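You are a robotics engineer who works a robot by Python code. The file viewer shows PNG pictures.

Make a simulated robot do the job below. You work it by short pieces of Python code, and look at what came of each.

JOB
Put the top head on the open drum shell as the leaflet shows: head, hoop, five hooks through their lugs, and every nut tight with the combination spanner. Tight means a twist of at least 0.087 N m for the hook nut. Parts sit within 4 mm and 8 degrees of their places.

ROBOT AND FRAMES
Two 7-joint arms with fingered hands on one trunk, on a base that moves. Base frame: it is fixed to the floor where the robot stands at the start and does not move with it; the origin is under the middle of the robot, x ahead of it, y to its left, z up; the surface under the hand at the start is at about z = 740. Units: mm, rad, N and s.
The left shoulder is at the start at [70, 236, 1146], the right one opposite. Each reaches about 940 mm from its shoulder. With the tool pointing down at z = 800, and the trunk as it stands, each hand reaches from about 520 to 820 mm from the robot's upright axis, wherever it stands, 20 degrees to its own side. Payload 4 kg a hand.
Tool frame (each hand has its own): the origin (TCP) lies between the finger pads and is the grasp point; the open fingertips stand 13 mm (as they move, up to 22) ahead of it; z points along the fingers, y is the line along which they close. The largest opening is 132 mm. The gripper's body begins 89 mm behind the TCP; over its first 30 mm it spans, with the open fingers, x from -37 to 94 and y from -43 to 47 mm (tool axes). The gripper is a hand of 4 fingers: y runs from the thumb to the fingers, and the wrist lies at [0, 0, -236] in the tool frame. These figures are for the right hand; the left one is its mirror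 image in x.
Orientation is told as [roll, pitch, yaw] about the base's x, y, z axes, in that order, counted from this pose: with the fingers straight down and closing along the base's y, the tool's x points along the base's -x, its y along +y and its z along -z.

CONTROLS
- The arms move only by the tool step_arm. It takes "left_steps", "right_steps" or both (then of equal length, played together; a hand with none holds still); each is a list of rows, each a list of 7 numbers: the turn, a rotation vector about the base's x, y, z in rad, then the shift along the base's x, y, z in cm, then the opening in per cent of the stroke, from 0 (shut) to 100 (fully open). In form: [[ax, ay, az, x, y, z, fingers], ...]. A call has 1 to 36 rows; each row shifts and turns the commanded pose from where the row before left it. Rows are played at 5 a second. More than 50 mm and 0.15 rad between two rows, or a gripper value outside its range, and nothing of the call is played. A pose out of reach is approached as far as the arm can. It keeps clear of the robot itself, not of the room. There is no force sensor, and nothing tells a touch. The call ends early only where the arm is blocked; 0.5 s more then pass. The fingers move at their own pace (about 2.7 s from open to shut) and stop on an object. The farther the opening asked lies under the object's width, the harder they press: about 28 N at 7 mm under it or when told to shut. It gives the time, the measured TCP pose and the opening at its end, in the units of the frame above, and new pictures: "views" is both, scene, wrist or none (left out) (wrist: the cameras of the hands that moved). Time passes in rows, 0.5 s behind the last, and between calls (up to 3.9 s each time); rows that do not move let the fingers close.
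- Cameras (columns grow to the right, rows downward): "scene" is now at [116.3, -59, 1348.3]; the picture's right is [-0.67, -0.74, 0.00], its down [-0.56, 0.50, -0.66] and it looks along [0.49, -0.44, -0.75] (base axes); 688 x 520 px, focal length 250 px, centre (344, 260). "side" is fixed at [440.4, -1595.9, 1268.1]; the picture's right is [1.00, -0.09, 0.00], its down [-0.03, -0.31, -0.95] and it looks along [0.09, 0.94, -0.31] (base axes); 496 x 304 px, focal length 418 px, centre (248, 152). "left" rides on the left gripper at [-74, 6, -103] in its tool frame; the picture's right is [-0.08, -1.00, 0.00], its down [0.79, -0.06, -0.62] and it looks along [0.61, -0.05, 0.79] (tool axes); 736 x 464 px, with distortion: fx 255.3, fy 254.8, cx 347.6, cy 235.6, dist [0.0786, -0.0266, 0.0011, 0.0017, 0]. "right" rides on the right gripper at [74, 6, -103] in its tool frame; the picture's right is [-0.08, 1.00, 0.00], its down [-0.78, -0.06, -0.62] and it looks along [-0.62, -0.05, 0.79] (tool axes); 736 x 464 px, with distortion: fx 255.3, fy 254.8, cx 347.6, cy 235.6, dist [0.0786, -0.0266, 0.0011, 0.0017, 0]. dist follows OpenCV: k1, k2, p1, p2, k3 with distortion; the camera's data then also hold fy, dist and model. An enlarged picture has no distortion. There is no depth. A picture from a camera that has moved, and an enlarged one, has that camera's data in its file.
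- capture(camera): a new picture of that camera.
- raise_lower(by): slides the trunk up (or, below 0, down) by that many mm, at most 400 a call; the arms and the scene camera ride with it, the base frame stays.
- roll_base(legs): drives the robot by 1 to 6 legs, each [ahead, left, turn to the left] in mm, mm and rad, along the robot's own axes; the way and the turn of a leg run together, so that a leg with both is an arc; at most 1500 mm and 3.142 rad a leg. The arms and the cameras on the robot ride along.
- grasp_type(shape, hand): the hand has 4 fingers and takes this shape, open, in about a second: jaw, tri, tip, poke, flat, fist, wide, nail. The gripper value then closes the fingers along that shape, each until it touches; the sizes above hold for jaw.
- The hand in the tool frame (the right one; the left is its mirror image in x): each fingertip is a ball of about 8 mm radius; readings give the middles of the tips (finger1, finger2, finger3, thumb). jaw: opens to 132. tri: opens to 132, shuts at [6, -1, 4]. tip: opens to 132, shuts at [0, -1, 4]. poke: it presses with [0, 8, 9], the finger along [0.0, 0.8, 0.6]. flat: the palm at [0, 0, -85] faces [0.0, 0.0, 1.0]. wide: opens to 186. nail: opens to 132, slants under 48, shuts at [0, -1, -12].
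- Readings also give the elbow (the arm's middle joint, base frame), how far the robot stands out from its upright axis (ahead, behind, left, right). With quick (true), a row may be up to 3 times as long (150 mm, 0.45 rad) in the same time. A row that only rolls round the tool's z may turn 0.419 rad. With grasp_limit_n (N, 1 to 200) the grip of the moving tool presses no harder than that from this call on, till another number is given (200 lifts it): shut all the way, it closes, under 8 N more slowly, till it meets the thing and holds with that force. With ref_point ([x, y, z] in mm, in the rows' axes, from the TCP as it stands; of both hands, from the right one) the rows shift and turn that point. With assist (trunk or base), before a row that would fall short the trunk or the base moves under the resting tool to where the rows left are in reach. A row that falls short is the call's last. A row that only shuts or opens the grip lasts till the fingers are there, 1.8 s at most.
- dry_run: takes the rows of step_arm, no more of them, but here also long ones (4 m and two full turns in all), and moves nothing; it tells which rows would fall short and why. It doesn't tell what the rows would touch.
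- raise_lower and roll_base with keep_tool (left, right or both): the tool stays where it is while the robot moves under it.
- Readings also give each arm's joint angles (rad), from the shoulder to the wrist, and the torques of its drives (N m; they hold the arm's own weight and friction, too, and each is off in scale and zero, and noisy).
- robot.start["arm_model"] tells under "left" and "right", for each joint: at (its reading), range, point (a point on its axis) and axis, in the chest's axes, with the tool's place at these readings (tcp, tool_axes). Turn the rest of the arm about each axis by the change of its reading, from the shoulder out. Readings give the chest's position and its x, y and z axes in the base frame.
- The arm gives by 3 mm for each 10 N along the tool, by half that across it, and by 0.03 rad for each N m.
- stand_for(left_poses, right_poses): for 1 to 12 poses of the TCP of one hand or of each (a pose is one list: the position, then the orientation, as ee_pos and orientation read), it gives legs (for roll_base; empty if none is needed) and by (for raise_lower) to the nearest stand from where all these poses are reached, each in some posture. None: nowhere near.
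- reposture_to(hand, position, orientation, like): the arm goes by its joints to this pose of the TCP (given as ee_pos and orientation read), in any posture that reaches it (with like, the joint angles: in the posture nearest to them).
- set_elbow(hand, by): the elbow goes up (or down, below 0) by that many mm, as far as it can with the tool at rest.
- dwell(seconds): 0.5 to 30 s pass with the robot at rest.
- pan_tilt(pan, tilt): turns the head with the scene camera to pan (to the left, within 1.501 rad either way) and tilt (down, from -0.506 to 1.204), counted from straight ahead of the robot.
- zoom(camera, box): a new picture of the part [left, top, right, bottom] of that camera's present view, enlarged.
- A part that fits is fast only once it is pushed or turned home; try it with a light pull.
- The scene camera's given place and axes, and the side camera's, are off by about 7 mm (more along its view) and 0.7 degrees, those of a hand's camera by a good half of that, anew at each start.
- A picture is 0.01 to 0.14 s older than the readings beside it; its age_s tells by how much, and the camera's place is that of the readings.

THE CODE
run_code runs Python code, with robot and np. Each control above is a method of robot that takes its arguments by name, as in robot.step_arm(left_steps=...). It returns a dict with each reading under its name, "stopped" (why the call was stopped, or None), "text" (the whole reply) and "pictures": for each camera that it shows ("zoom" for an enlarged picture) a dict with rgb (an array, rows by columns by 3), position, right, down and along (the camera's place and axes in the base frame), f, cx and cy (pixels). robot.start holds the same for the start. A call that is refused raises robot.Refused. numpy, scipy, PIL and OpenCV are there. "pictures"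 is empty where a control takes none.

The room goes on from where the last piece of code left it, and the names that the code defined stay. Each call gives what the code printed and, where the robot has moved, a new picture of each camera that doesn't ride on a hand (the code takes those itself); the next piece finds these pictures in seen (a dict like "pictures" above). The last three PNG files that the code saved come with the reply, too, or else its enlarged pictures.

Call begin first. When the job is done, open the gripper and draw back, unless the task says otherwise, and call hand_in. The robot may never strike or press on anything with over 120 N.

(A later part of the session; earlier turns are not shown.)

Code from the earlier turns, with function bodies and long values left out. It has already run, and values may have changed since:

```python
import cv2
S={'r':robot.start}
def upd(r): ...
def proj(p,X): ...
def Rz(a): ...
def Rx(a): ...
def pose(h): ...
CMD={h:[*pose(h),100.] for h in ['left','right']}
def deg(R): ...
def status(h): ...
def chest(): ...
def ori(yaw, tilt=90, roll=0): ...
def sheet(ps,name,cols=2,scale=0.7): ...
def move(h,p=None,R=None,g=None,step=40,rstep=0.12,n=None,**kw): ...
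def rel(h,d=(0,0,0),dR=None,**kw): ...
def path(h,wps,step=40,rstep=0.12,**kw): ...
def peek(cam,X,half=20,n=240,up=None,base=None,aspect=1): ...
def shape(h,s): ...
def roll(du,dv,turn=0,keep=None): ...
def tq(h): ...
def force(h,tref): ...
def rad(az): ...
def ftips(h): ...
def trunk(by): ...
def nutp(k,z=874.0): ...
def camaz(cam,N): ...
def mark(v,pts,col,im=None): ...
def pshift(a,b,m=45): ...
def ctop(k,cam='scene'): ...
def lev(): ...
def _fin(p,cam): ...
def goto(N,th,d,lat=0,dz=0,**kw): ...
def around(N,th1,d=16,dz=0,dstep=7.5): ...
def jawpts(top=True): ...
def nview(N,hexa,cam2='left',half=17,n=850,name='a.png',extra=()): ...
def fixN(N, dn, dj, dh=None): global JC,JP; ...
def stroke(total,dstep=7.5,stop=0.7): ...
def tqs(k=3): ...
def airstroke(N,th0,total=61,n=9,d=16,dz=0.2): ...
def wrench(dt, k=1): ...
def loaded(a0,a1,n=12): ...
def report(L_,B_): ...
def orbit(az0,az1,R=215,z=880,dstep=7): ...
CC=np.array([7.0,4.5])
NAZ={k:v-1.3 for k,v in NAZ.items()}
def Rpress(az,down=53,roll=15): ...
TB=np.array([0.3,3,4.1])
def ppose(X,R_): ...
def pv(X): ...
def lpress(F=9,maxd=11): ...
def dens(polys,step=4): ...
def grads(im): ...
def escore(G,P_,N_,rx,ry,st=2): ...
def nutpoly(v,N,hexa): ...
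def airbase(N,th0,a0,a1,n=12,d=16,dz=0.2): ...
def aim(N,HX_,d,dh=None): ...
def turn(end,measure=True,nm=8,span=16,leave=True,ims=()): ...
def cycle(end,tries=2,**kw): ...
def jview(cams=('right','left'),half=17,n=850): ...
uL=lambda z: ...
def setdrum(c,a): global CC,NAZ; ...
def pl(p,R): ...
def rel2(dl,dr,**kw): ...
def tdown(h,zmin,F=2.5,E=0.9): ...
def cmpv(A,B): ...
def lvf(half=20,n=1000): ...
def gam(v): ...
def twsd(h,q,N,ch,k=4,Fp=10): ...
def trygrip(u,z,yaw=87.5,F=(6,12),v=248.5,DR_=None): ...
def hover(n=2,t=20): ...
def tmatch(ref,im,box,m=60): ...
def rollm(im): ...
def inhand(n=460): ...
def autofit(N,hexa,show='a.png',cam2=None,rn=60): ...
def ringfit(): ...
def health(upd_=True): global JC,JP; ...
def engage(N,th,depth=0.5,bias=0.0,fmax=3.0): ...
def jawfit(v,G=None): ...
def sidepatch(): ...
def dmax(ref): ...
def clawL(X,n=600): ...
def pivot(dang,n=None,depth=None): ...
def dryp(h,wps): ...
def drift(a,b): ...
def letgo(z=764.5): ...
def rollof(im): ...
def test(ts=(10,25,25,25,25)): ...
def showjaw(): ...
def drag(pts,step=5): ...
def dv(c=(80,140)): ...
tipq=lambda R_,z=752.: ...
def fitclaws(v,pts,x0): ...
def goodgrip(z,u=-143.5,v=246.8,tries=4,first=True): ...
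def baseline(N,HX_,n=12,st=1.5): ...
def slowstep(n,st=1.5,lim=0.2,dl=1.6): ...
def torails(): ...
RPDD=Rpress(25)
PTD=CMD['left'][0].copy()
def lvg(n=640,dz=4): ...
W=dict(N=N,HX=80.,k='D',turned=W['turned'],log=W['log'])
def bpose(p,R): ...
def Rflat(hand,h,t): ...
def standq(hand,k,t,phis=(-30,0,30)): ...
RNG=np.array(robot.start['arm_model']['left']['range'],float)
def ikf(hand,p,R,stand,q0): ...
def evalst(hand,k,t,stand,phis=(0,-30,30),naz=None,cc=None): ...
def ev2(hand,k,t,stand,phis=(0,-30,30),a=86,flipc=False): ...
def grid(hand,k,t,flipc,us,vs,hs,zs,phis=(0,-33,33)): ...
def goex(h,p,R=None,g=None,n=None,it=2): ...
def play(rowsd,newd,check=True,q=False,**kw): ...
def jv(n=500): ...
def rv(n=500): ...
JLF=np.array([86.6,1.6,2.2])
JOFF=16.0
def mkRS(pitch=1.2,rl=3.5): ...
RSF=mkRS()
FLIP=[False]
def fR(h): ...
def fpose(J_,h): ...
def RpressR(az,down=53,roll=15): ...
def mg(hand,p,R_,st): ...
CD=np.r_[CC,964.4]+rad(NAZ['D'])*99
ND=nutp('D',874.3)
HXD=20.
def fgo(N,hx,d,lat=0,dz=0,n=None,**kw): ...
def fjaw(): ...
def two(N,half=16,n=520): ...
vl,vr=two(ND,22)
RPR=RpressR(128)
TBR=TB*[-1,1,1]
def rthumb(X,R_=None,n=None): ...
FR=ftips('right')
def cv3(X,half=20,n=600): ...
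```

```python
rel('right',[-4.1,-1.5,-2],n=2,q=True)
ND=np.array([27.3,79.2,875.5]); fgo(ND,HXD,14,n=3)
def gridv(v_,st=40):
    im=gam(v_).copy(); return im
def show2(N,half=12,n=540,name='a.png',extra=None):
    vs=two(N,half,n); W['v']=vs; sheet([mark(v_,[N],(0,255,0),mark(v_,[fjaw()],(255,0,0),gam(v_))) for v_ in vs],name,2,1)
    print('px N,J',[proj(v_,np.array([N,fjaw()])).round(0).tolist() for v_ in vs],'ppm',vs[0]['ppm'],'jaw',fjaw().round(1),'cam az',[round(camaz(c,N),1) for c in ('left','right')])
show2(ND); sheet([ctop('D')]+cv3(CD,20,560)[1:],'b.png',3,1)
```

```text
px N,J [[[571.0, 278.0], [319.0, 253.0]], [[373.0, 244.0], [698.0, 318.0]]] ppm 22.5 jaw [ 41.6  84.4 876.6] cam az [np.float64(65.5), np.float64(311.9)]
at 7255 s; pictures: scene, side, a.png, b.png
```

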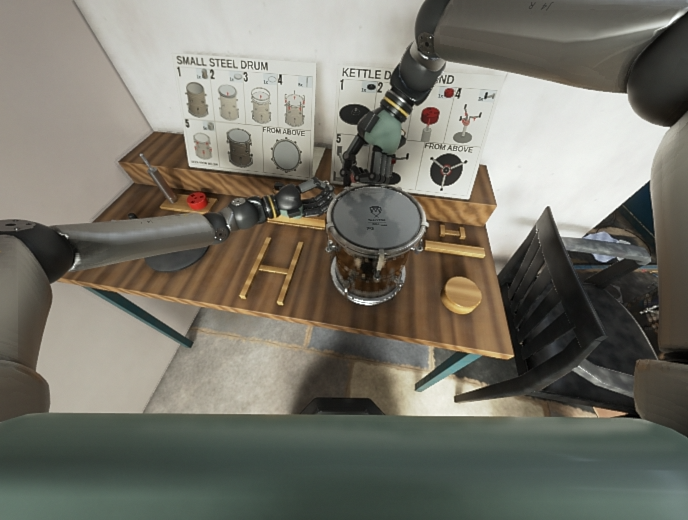

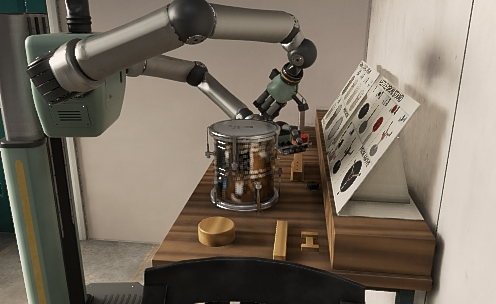

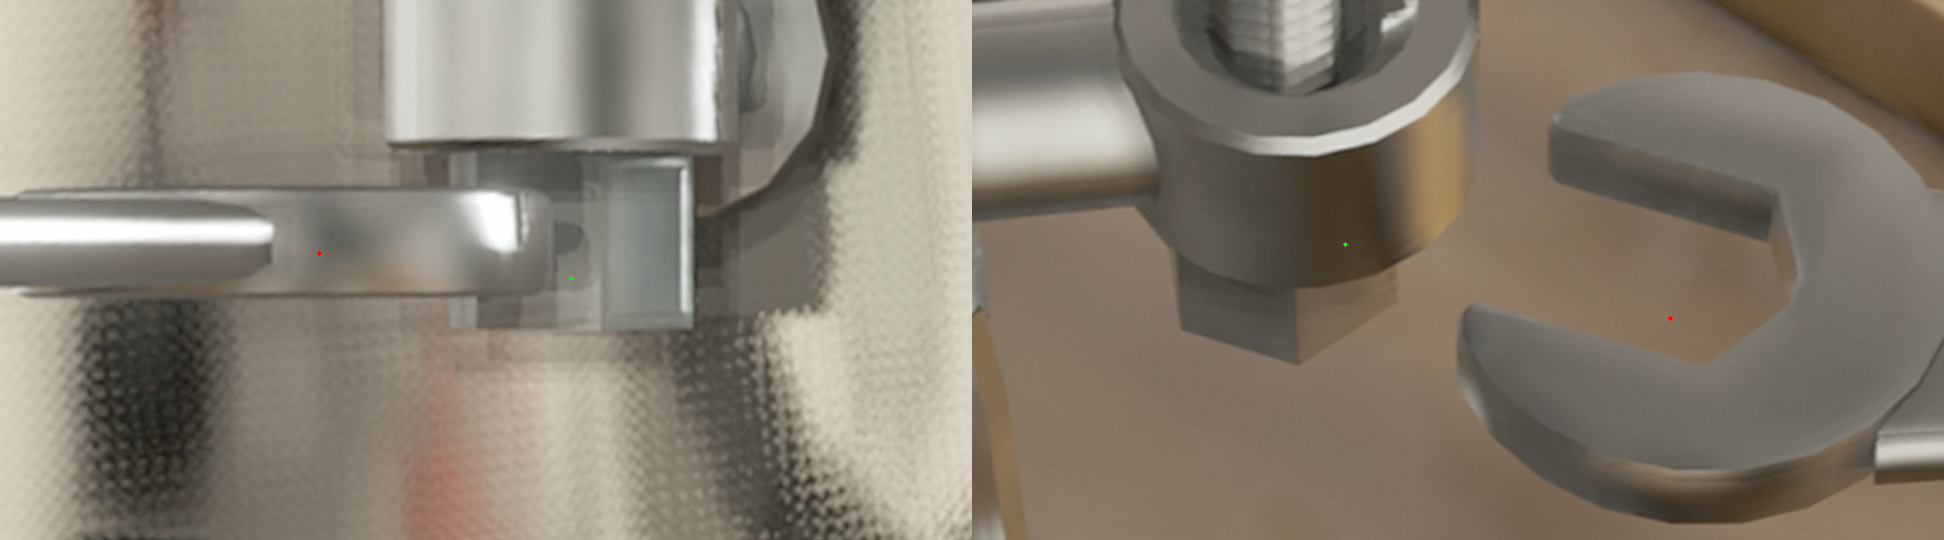

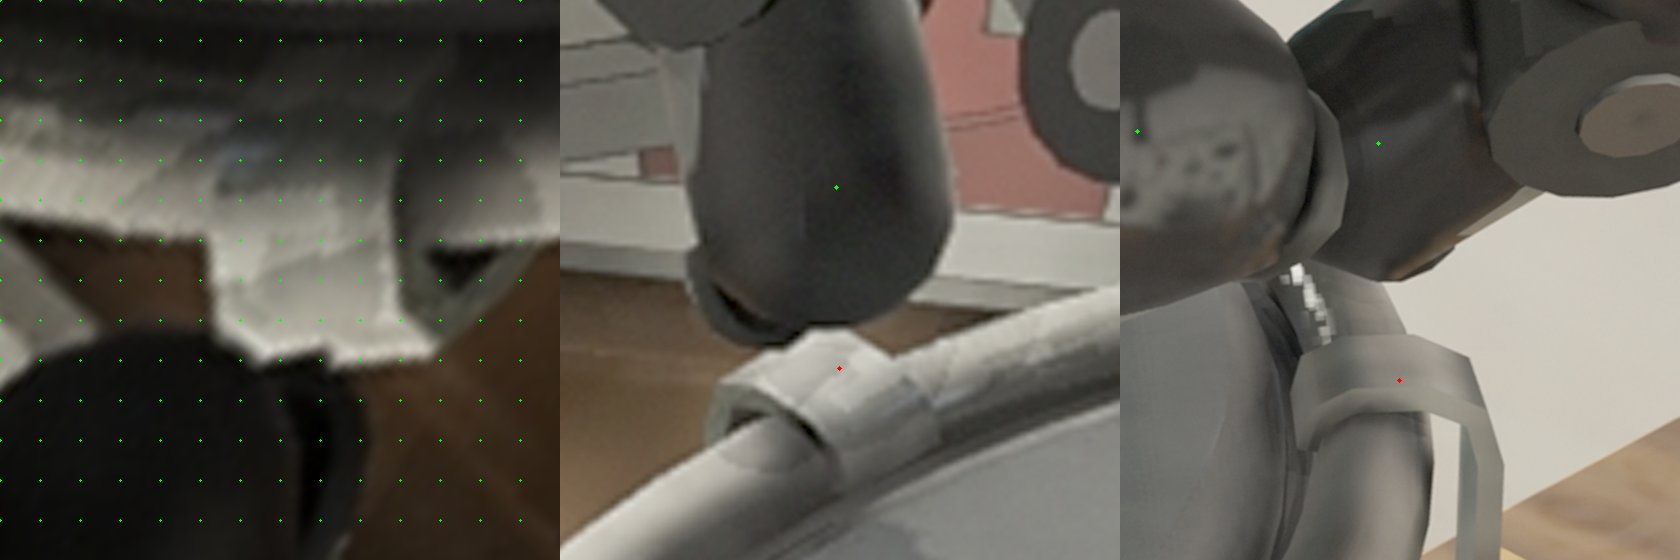

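```python
def fframe():
    p_,R_=pose('left'); Rs=R_@RSF; sg=-1 if FLIP[0] else 1; h=np.degrees(np.arctan2(Rs[1,0],Rs[0,0])); return p_+R_@JLF,h-sg*JOFF
def jawmodel(J_,hx,v):
    ex,ey=rad(hx),rad(hx+90); F=lambda a,b,z:J_+ex*a+ey*b+[0,0,z]; cam=v['position']; up=np.sign(cam[2]-J_[2]); zt=2.2*up
    far=-np.sign((cam-J_)@ey); ca=np.degrees(np.arctan2((cam-J_)@ey,(cam-J_)@ex))
    pl=[[F(-6.8,-far*5.25,zt),F(2.95,-far*5.25,zt),F(5.8,0,zt)],[F(-6.8,far*5.1,-zt),F(2.9,far*5.1,-zt)]]
    for a0,z_ in ((ca+180,zt),(ca,-zt)):
        aa=[a for a in np.arange(a0-75,a0+76,10) if 45<abs((a+180)%360-180)<132]
        for s_ in (1,-1):
            q_=[F(1.1+11*np.cos(np.radians(a)),11*np.sin(np.radians(a)),z_) for a in aa if np.sign(np.sin(np.radians(a)))==s_]
            if len(q_)>1: pl.append(q_)
    return [proj(v,np.array(q_)) for q_ in pl]
def nutmodel(N,hx,v,vis=3.0):
    cam=v['position']; ca=np.degrees(np.arctan2(*(cam-N)[1::-1])); zb=N[2]-4; pl=[]; C_=lambda a,z:np.r_[N[:2],z]+rad(a)*5.72
    for k in range(6):
        a=hx+60*k; f1=np.cos(np.radians(a+30-ca))>0.15; f0=np.cos(np.radians(a-30-ca))>0.15
        if f1: pl.append([C_(a,zb),C_(a+60,zb)])
        if f0 or f1: pl.append([C_(a,zb),C_(a,zb+vis)])
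    return [proj(v,np.array(q_)) for q_ in pl]
def lugmodel(N,v):
    cam=v['position']; d_=(cam-N)*[1,1,0]; d_/=np.linalg.norm(d_); t_=np.cross([0,0,1.],d_)
    return [proj(v,np.array(q_)) for q_ in ([N+t_*5.5+[0,0,-4]+d_*3,N-t_*5.5+[0,0,-4]+d_*3],[N+t_*7+[0,0,4]+d_*4,N-t_*7+[0,0,4]+d_*4])]
def ffit(N,hx,name='a.png',das=range(-8,9,2),rn=90,half=13):
    J_,th=fframe(); c_=np.array(N)+0.4*(J_-N); vl,vr=[peek(c,c_,half,520,aspect=1.6) for c in ('left','right')]; o={}; ims=[]
    G=grads(vr['rgb']); Pj,Nj=dens(jawmodel(J_,th,vr),4); dj,sj,mj=escore(G,Pj,Nj,rn,rn); b=None
    for da in das:
        Q_,M_=dens(nutmodel(N,hx+da,vr),3); dn,sn,mn=escore(G,Q_,M_,rn,rn)
        if b is None or sn>b[1]: b=(dn,sn,mn,da,Q_)
    dn,sn,mn,da,Q_=b; imr=gam(vr).copy()
    for p in (Pj+dj)[::3]: cv2.circle(imr,(int(p[0]),int(p[1])),1,(255,0,255),-1)
    for p in (Q_+dn)[::3]: cv2.circle(imr,(int(p[0]),int(p[1])),1,(0,255,0),-1)
    Gl=grads(vl['rgb']); Ql,Ml=dens(nutmodel(N,hx+da,vl,7.5)+lugmodel(N,vl)[1:],3); dl,sl,ml=escore(Gl,Ql,Ml,70,60); iml=gam(vl).copy()
    for p in (Ql+dl)[::3]: cv2.circle(iml,(int(p[0]),int(p[1])),1,(0,255,0),-1)
    ex,ey=rad(th),rad(th+90); rim=np.array([J_+ex*(1.1+11*np.cos(a))+ey*11*np.sin(a) for a in np.radians(np.arange(-138,139,6))]); uv=proj(vl,rim); x0,x1=uv[:,0].min(),uv[:,0].max(); yc=proj(vl,J_[None])[0,1]; pp=vl['ppm']*1.05
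    Pl,Nl=dens([[(x0*0.45+x1*0.55,yc+s_*2.3*pp),(x1-20,yc+s_*2.3*pp)] for s_ in (1,-1)] if not FLIP[0] else [[(x0*0.55+x1*0.45,yc+s_*2.3*pp),(x0+20,yc+s_*2.3*pp)] for s_ in (1,-1)],3); djl,sjl,_=escore(Gl,Pl,Nl,0,50,1)
    for p in (Pl+djl)[::3]: cv2.circle(iml,(int(p[0]),int(p[1])),1,(255,0,255),-1)
    for x_ in (x0,x1): cv2.line(iml,(int(x_),int(yc-15)),(int(x_),int(yc+15)),(255,0,255),1)
    A=np.array([vr['right'],vr['down'],vl['right'],vl['down']]); y=np.r_[(np.array(dn)-dj)/vr['ppm'],(np.array(dl)-djl)/vl['ppm']]; w_=np.array([1,1,0.5,1.])
    d3=np.linalg.lstsq(A*w_[:,None],y*w_,rcond=None)[0]; relv=np.array(N)+d3-J_
    print('R jaw',dj,'%.2f'%(sj-mj),'nut',dn,'%.2f'%(sn-mn),'hex %.0f'%(hx+da),'| L nut',dl,'%.2f'%(sl-ml),'jaw',djl,'res',(A@d3-y).round(1),'| depth %.1f lat %.1f dz %.1f'%(-relv@ex,relv@ey,relv[2]))
    o=dict(rel=relv,hex=hx+da,ims=[iml,imr],ok=min(sj-mj,sn-mn)>0.3 and abs(A@d3-y).max()<0.9,th=th,Ncmd=CMD['left'][0]+CMD['left'][1]@JLF+relv,Nr=np.array(N)+(vr['right']*dn[0]+vr['down']*dn[1])/vr['ppm'])
    if name: sheet(o['ims'],name,2,1.15)
    return o
o_=ffit(ND,HXD); print(o_['Ncmd'].round(1))
```

```text
R jaw (4, -30) 0.87 nut (-58, -30) 1.31 hex 18 | L nut (0, -34) 0.76 jaw (0, -9) res [ 0.   0.1  0.4 -0.1] | depth 17.7 lat -2.1 dz 0.2
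[ 24.5  75.9 875.7]
at 7255 s; pictures: a.png
```

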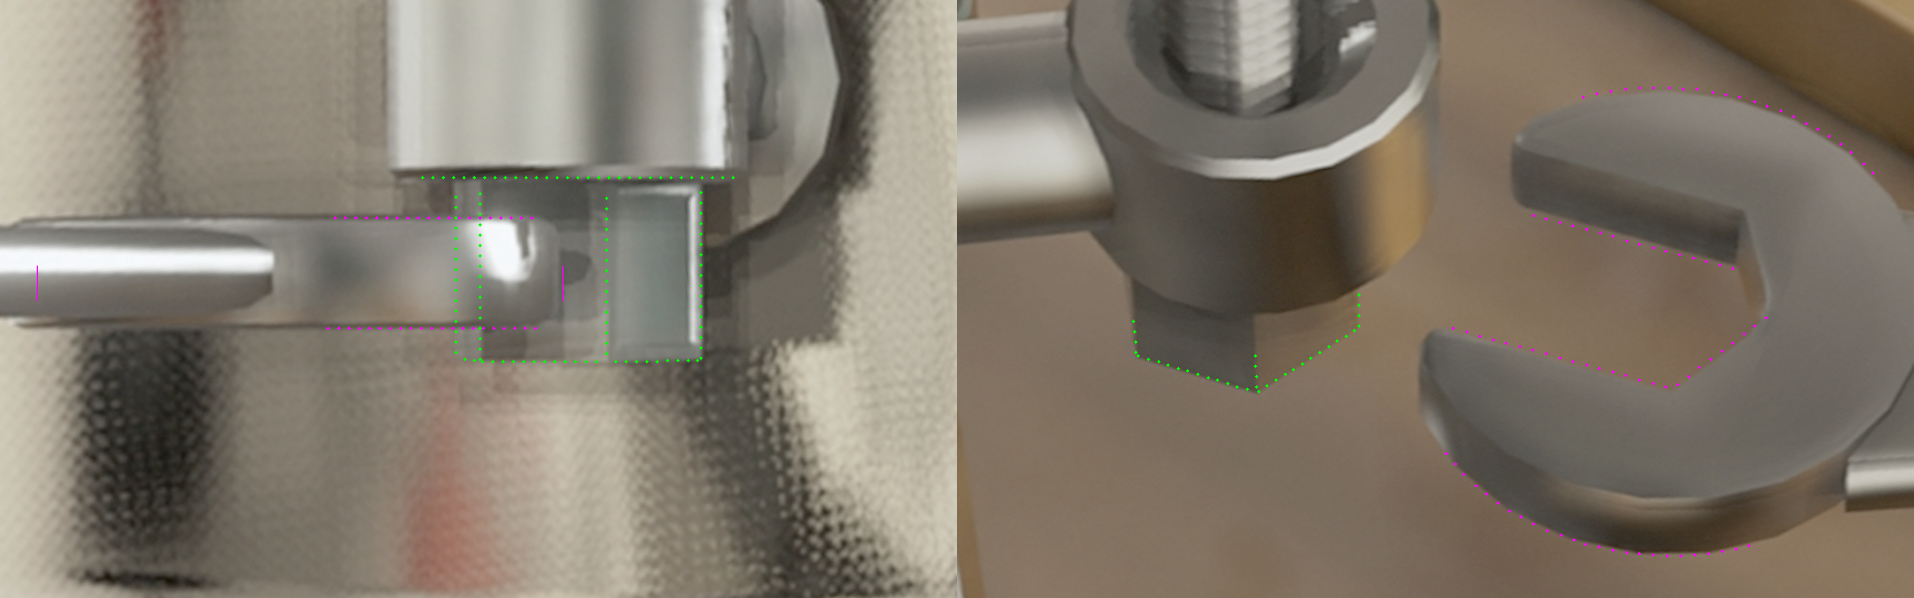

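```python
F={'N':ND.copy(),'C':o_['Ncmd']+[0,0,-0.3],'hx':18.}
def faim(maxit=3,name=None,das=range(-6,7,2)):
    for i in range(maxit):
        fgo(F['C'],F['hx'],12.5,n=2); o=ffit(F['N'],F['hx'],name,das); F['o']=o
        if not o['ok']: print('POOR FIT'); sheet(o['ims'],'a.png',2,1.15); return False
        F['C']=o['Ncmd']+[0,0,-0.3]; dh=o['hex']-F['hx']; F['hx']=o['hex']
        if abs(o['rel']@rad(o['th']+90))<0.8 and abs(dh)<=2 and abs(o['rel'][2]-0.3)<0.9: return True
    return False
def lugpatch(cam='right'): return peek(cam,F['N']+[0,0,16],10,300)
def lugshift(ref):
    b=lugpatch(ref['cam']); return pshift(ref['rgb'],b['rgb'])
def tqL(k=2):
    o=[tq('left')]
    for i in range(k-1): upd(robot.dwell(seconds=0.5)); o.append(tq('left'))
    return np.mean(o,0)
def fengage(depth=0.4,fmax=3.5):
    sg=-1 if FLIP[0] else 1; hx=F['hx']; P_=lambda d:(*fpose(F['C']+rad(hx)*d,hx+sg*JOFF),None,1)
    path('left',[P_(11.5)],q=True); t0=tqL(2); ref=sidepatch()
    path('left',[P_(d) for d in np.linspace(10.8,6.5,6)],q=True); f_=force('left',t0); m=dmax(ref)[0]; print('half: push %.1f side %.1f up %.1f drum %.1f'%(f_@rad(hx),f_@rad(hx+90),f_[2],m))
    if f_@rad(hx)>fmax or m>0.8: path('left',[P_(9),P_(12.5)],q=True); return False
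    path('left',[P_(d) for d in np.linspace(5.3,depth,5)],q=True); f_=force('left',t0); m=dmax(ref)[0]; print('in: push %.1f side %.1f up %.1f drum %.1f'%(f_@rad(hx),f_@rad(hx+90),f_[2],m))
    return True
def look2(name='b.png',half=14):
    vs=[gam(peek(c,F['N']+[0,0,2],half,520,aspect=1.5)) for c in ('left','right')]
    if name: sheet(vs,name,2,1.15)
    return vs
if faim(name='a.png'): print(fengage()); look2()
print(F['C'].round(1),F['hx'])
```

```text
R jaw (48, -40) 0.91 nut (-60, -36) 1.00 hex 18 | L nut (20, -18) 0.72 jaw (0, -8) res [ 0.   0.1  0.4 -0.1] | depth 12.3 lat -0.3 dz 0.8
half: push 0.7 side -1.5 up -0.2 drum 0.0
in: push 0.5 side -1.2 up 0.1 drum 0.0
True
[ 24.9  75.7 875.9] 18.0
at 7259 s; pictures: scene, side, a.png, b.png
```

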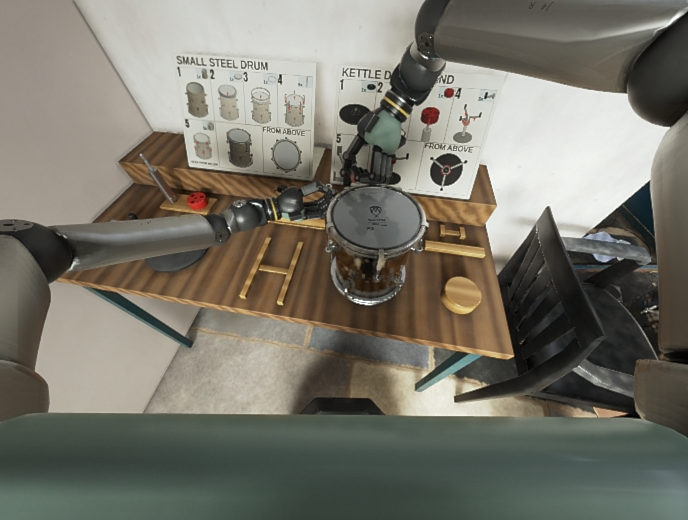

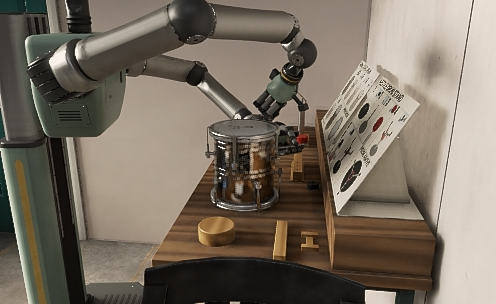

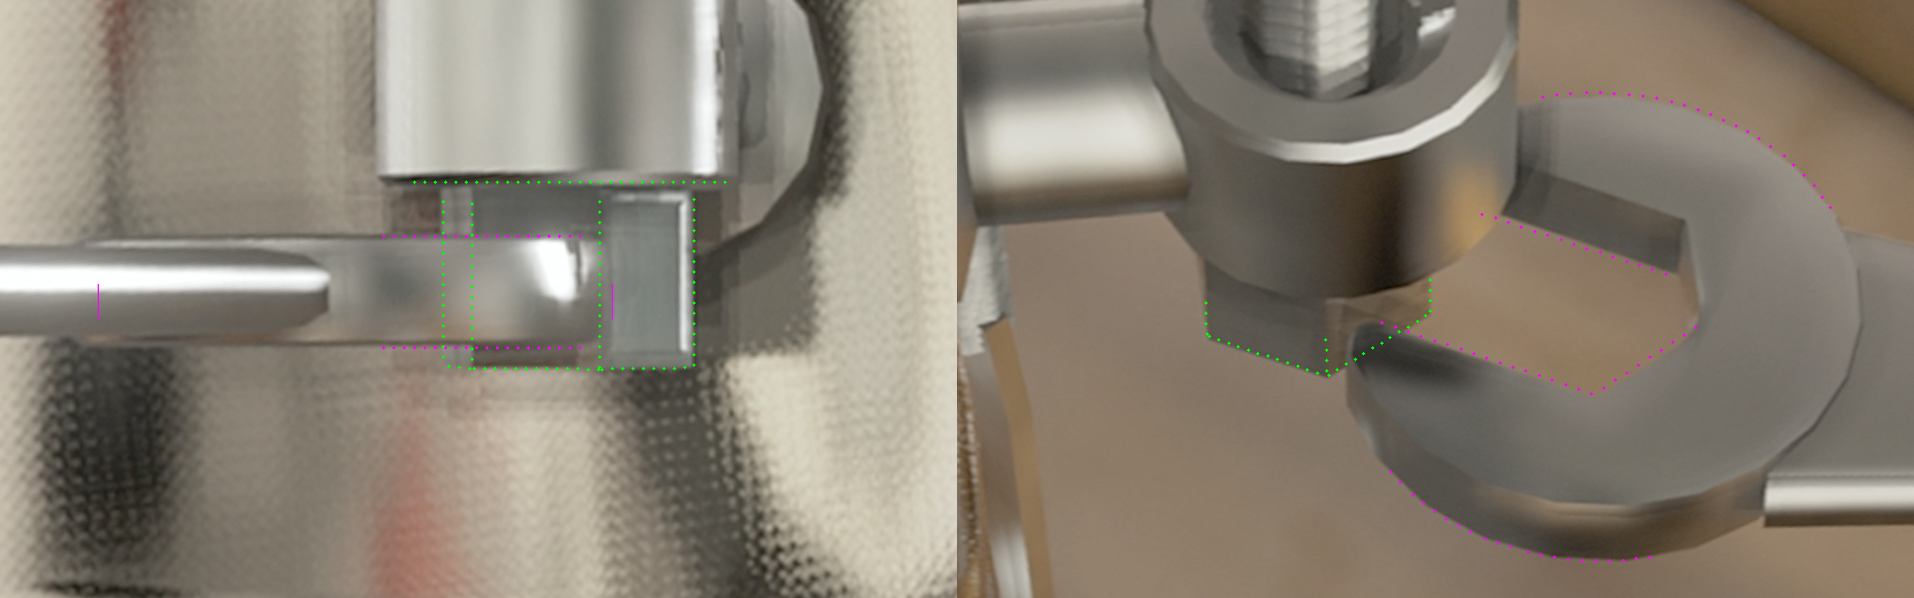

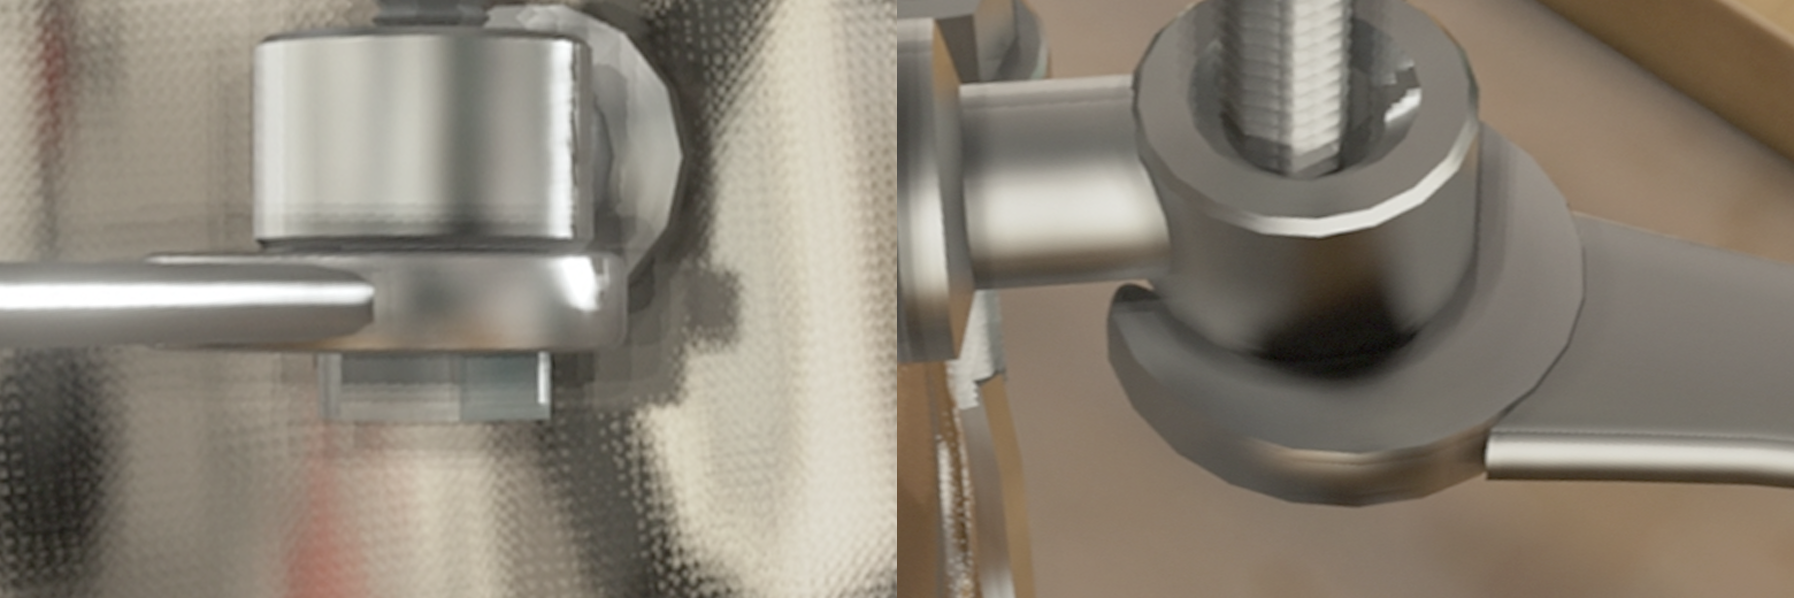

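```python
def fpivot(da,depth=0.4,st=3.,q=True):
    sg=-1 if FLIP[0] else 1; n=max(1,int(np.ceil(abs(da)/st))); h0=F['hx']
    path('left',[(*fpose(F['C']+rad(h0+da*(i+1)/n)*depth,h0+da*(i+1)/n+sg*JOFF),None,1) for i in range(n)],q=q); F['hx']=h0+da
def clawR(k,n=500): return gam(peek('right',np.r_[CC,962]+rad(NAZ[k])*100,12,n))
F['C'][2]-=0.7
ims=[clawR('D'),ctop('D')[:500,:500]]; ref=sidepatch()
fpivot(-6); ims+=[clawR('D')]; fpivot(-6); ims+=[clawR('D'),ctop('D')[:500,:500]]; print(dmax(ref))
sheet([ims[0],ims[2],ims[3],ims[1],ims[4]],'a.png',3,1); look2()
```

```text
(np.float64(0.0), '(0.0,0.0|1.00) (0.0,0.0|1.00) (0.0,0.0|1.00)')
at 7260 s; pictures: scene, side, a.png, b.png
```

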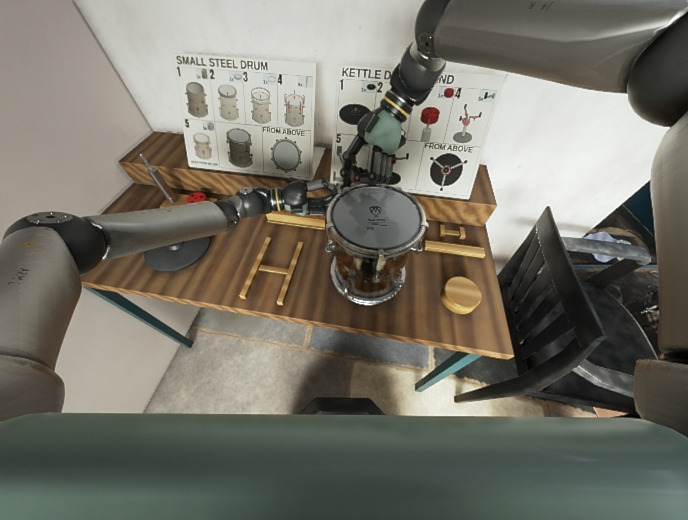

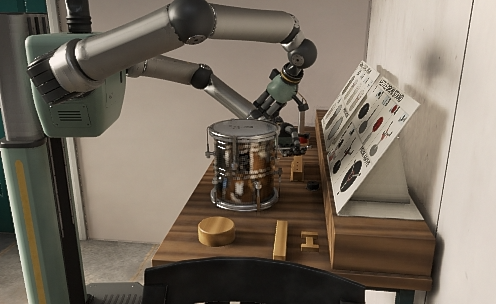

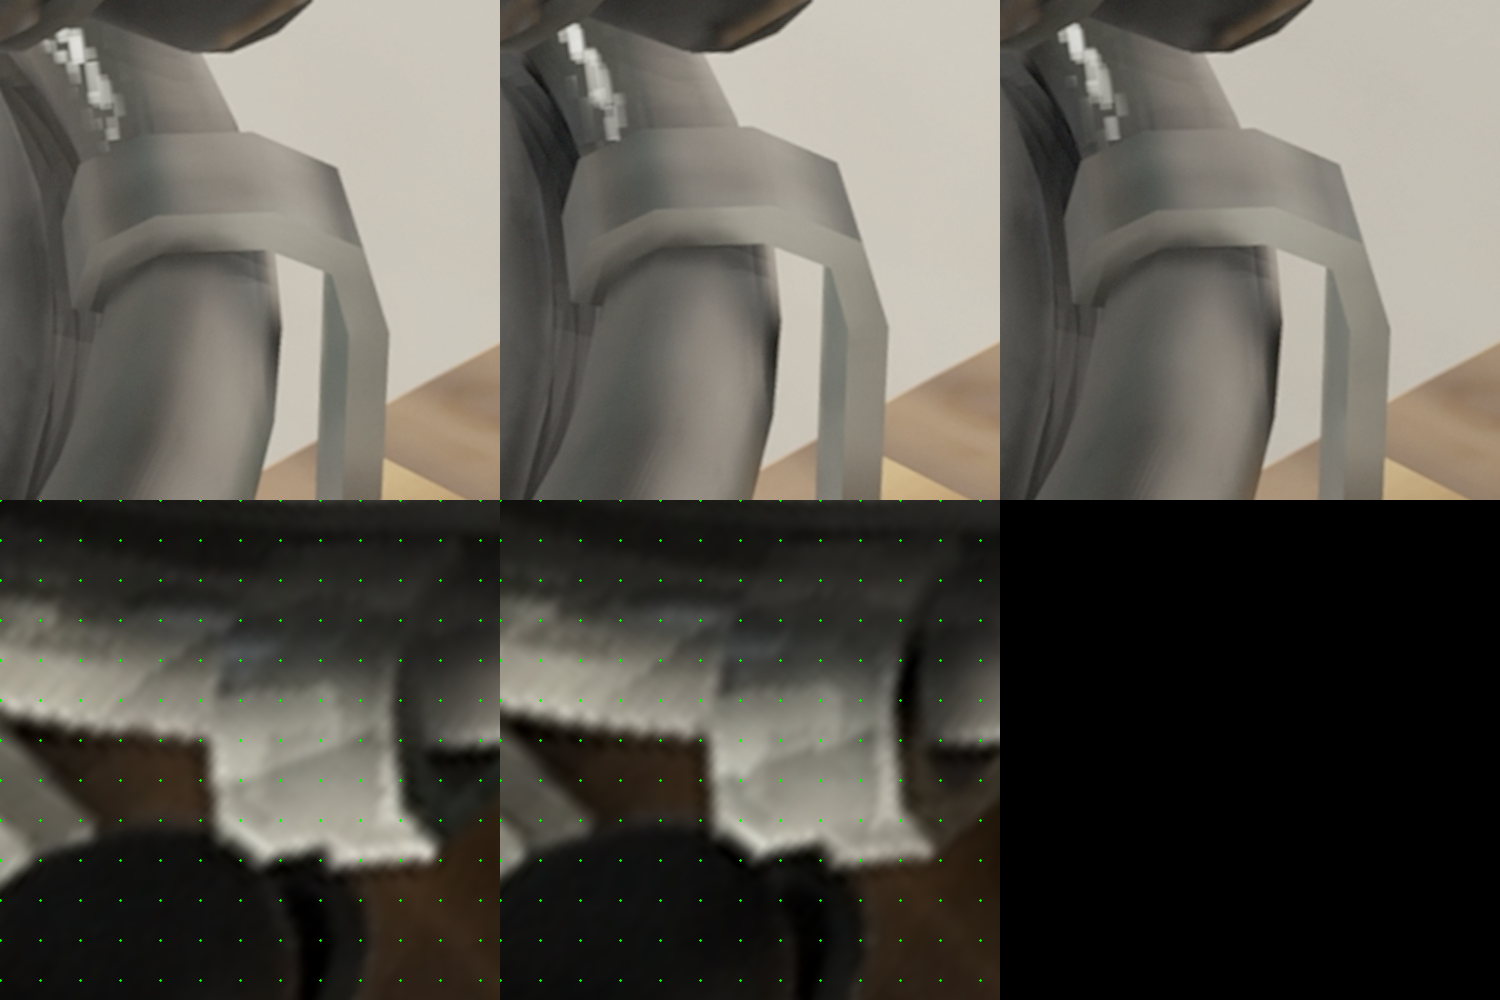

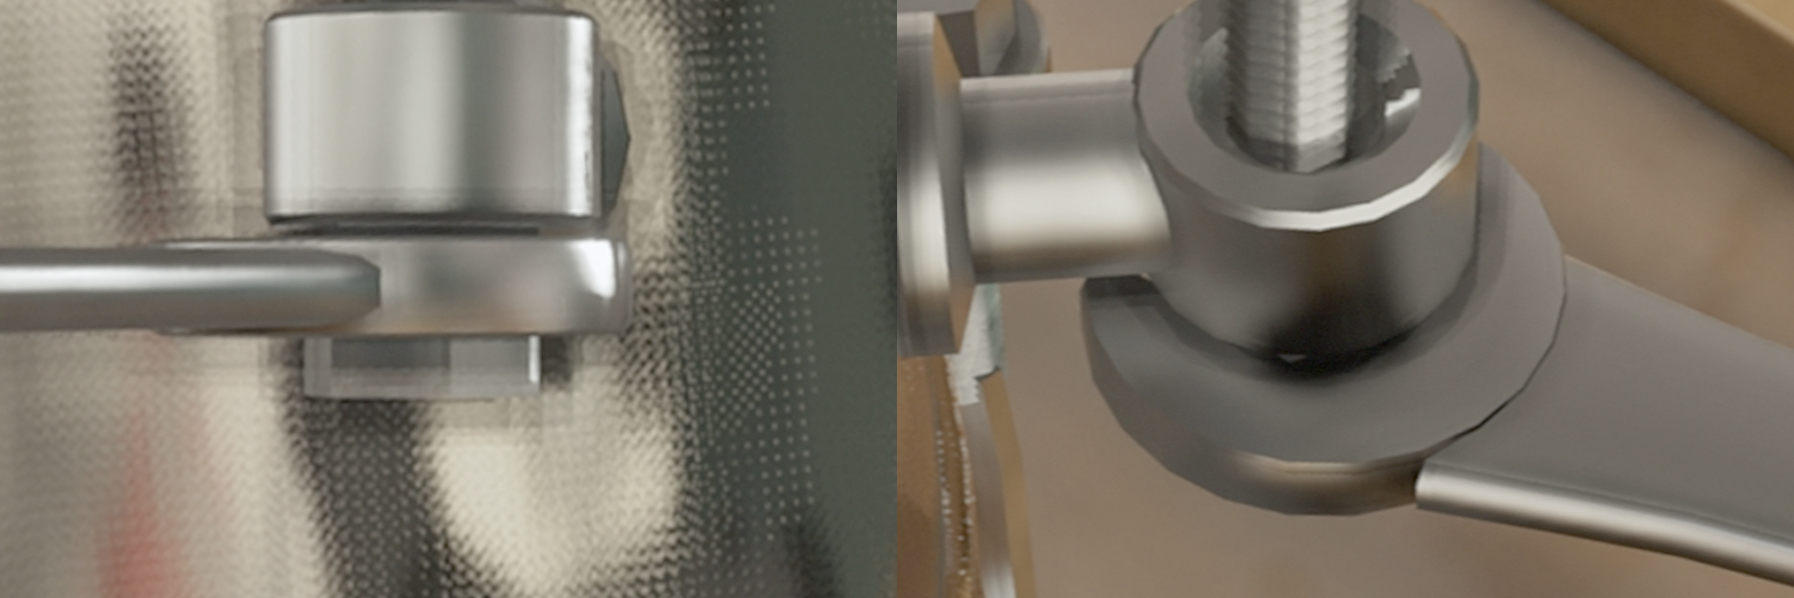

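```python
def rpress(F_=10,maxd=16,first=0):
    if first: rel('right',[0,0,-first],n=2,q=True)
    t1=tq('right'); z0=CMD['right'][0][2]
    while z0-CMD['right'][0][2]<maxd:
        rel('right',[0,0,-1],n=1,q=True); f=force('right',t1); print('%.1f f %.1f'%(pose('right')[0][2],f[2]),end=' | ')
        if f[2]>F_-1.3: break
    print()
def gripv(n=260):
    p_,R_=pose('left'); Rs=R_@RSF; return peek('left',p_+R_@np.array([-38,-1,3.7]),13,n,aspect=1.6)['rgb']
ref=sidepatch(); rpress(10,first=4); print(dmax(ref))
G0=gripv(); ims=[]; LOG=[]
for i in range(5):
    fpivot(6,st=2); LOG.append((F['hx'],tq('left'))); print(F['hx'],'drum',dmax(ref)[0],'err',(pose('left')[0]-CMD['left'][0]).round(1),np.array(S['r']['left_fingertips'])[:,2])
    if i in (2,4): ims+=look2(None)
sheet(ims,'a.png',2,1); sheet([G0,gripv(),clawR('D',260)],'b.png',3,1.5)
```

```text
981.7 f 1.7 | 981.8 f 3.7 | 982.0 f 6.9 | 981.9 f 7.6 | 981.4 f 8.0 | 981.2 f 8.9 | 
(np.float64(0.0), '(0.0,0.0|0.86) (0.0,0.0|0.99) (0.0,0.0|0.95)')
12.0 drum 0.0 err [ 0.9 -0.1  0.3] [5.2 3.9 4.6 3.2]
18.0 drum 0.0 err [-0.6 -0.4 -1.2] [5.2 3.9 4.6 3.2]
24.0 drum 0.0 err [1.  0.4 0.5] [5.2 3.9 4.6 3.2]
30.0 drum 0.0 err [-0.2  0.7  0.1] [5.2 3.9 4.6 3.2]
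36.0 drum 0.0 err [1.  0.5 0.5] [5.2 3.9 4.6 3.2]
at 7269 s; pictures: scene, side, a.png, b.png
```

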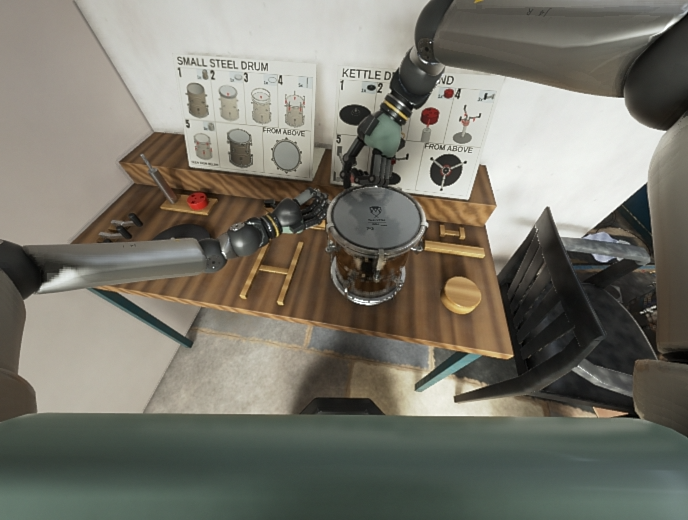

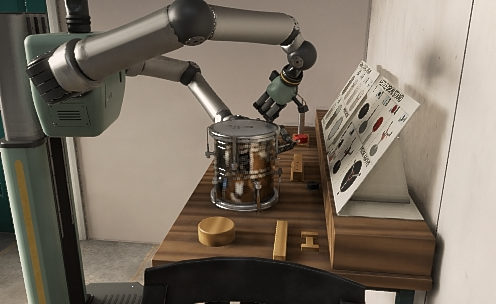

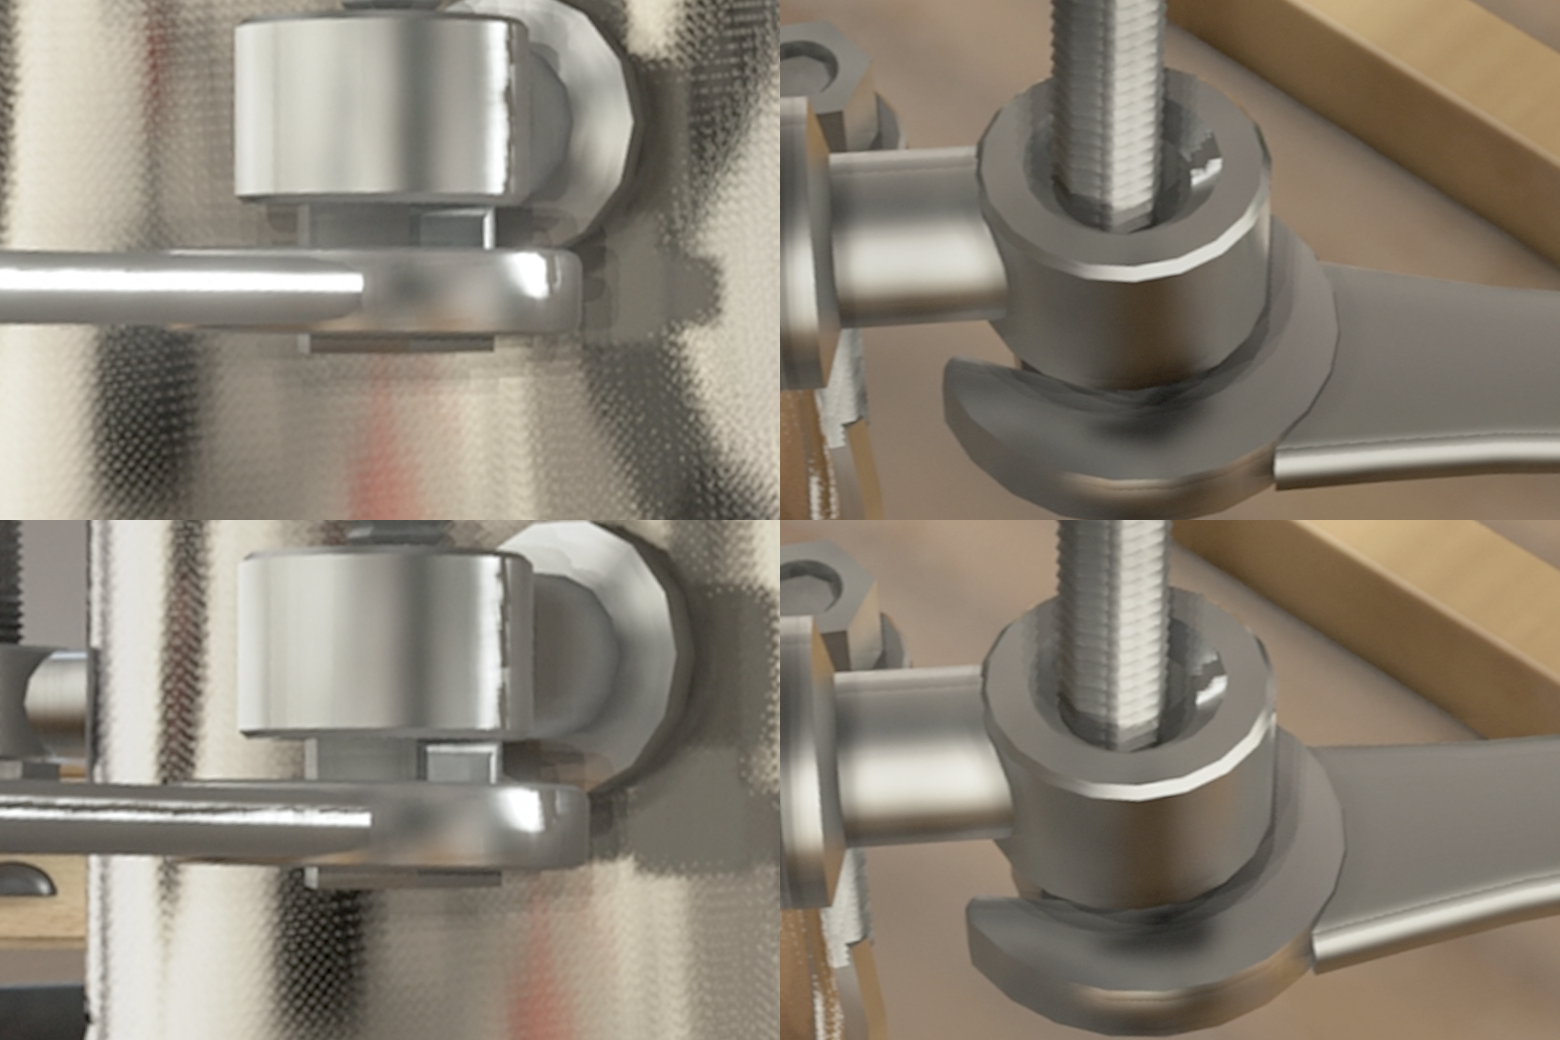

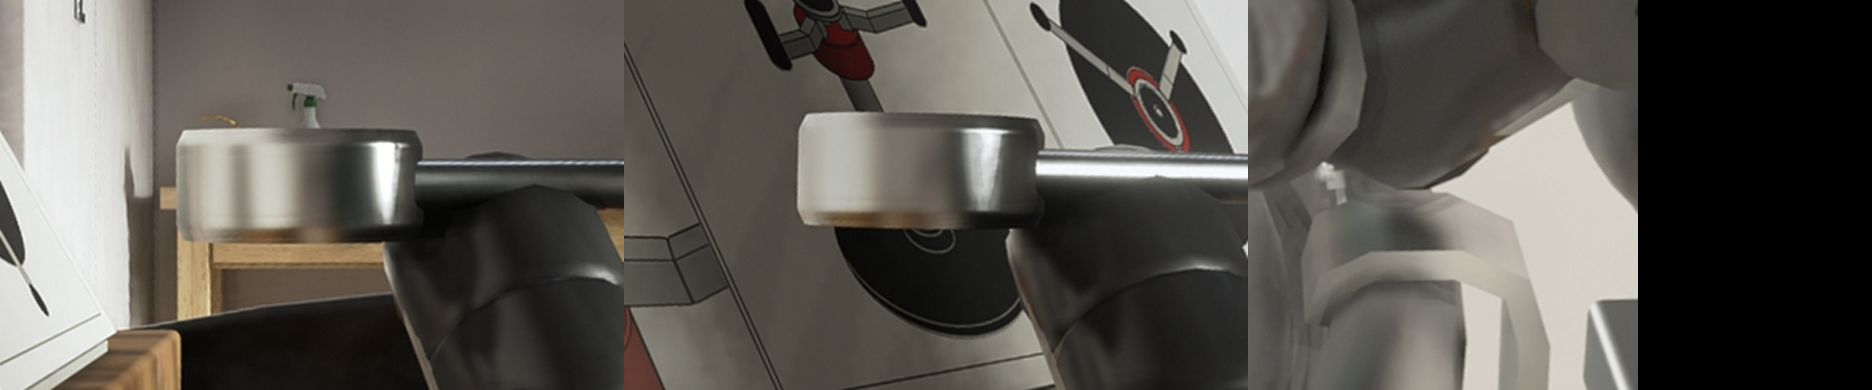

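```python
F['C'][2]+=0.6; ims=[]
for i in range(5):
    fpivot(6.4,st=2.2); LOG.append((F['hx'],tq('left'))); m=dmax(ref)[0]; print(round(F['hx'],1),'drum',m,'err',(pose('left')[0]-CMD['left'][0]).round(1),np.array(S['r']['left_joint angles']).round(2))
    if i in (2,4): ims+=look2(None)
    if m>1.5: break
sheet(ims,'a.png',2,1); sheet([G0,gripv(),clawR('D',260)],'b.png',3,1.5)
def fout(back=3.0):
    fpivot(-back,st=3); sg=-1 if FLIP[0] else 1; hx=F['hx']
    path('left',[(*fpose(F['C']+rad(hx)*d,hx+sg*JOFF),None,1) for d in (2,4.5,7,10,13,16)],q=True)
def faround(hx1,d=16,dz=0):
    sg=-1 if FLIP[0] else 1; h0=F['hx']; n=max(1,int(np.ceil(abs(hx1-h0)/7.5)))
    path('left',[(*fpose(F['C']+rad(h)*d+[0,0,dz],h+sg*JOFF),None,1) for h in np.linspace(h0,hx1,n+1)[1:]],q=True); F['hx']=hx1
fout(); print(dmax(ref)); look2('c.png')
```

```text
42.4 drum 0.0 err [ 1.2  0.7 -0.8] [ 1.22  0.88 -1.91  1.86  0.55 -0.2  -1.93]
48.8 drum 0.0 err [1.6 0.4 0.8] [ 1.19  0.87 -1.92  1.93  0.65 -0.36 -2.  ]
55.2 drum 0.0 err [ 0.3 -0.3  0.9] [ 1.13  0.84 -1.91  1.98  0.77 -0.5  -2.12]
61.6 drum 0.0 err [-0.   0.6  0.6] [ 1.07  0.8  -1.89  2.02  0.92 -0.63 -2.27]
68.0 drum 0.0 err [0.2 0.7 0.1] [ 0.99  0.72 -1.87  2.04  1.13 -0.72 -2.47]
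(np.float64(0.0), '(0.0,0.0|0.99) (0.0,0.0|1.00) (0.0,0.0|1.00)')
at 7277 s; pictures: scene, side, a.png, b.png, c.png
```

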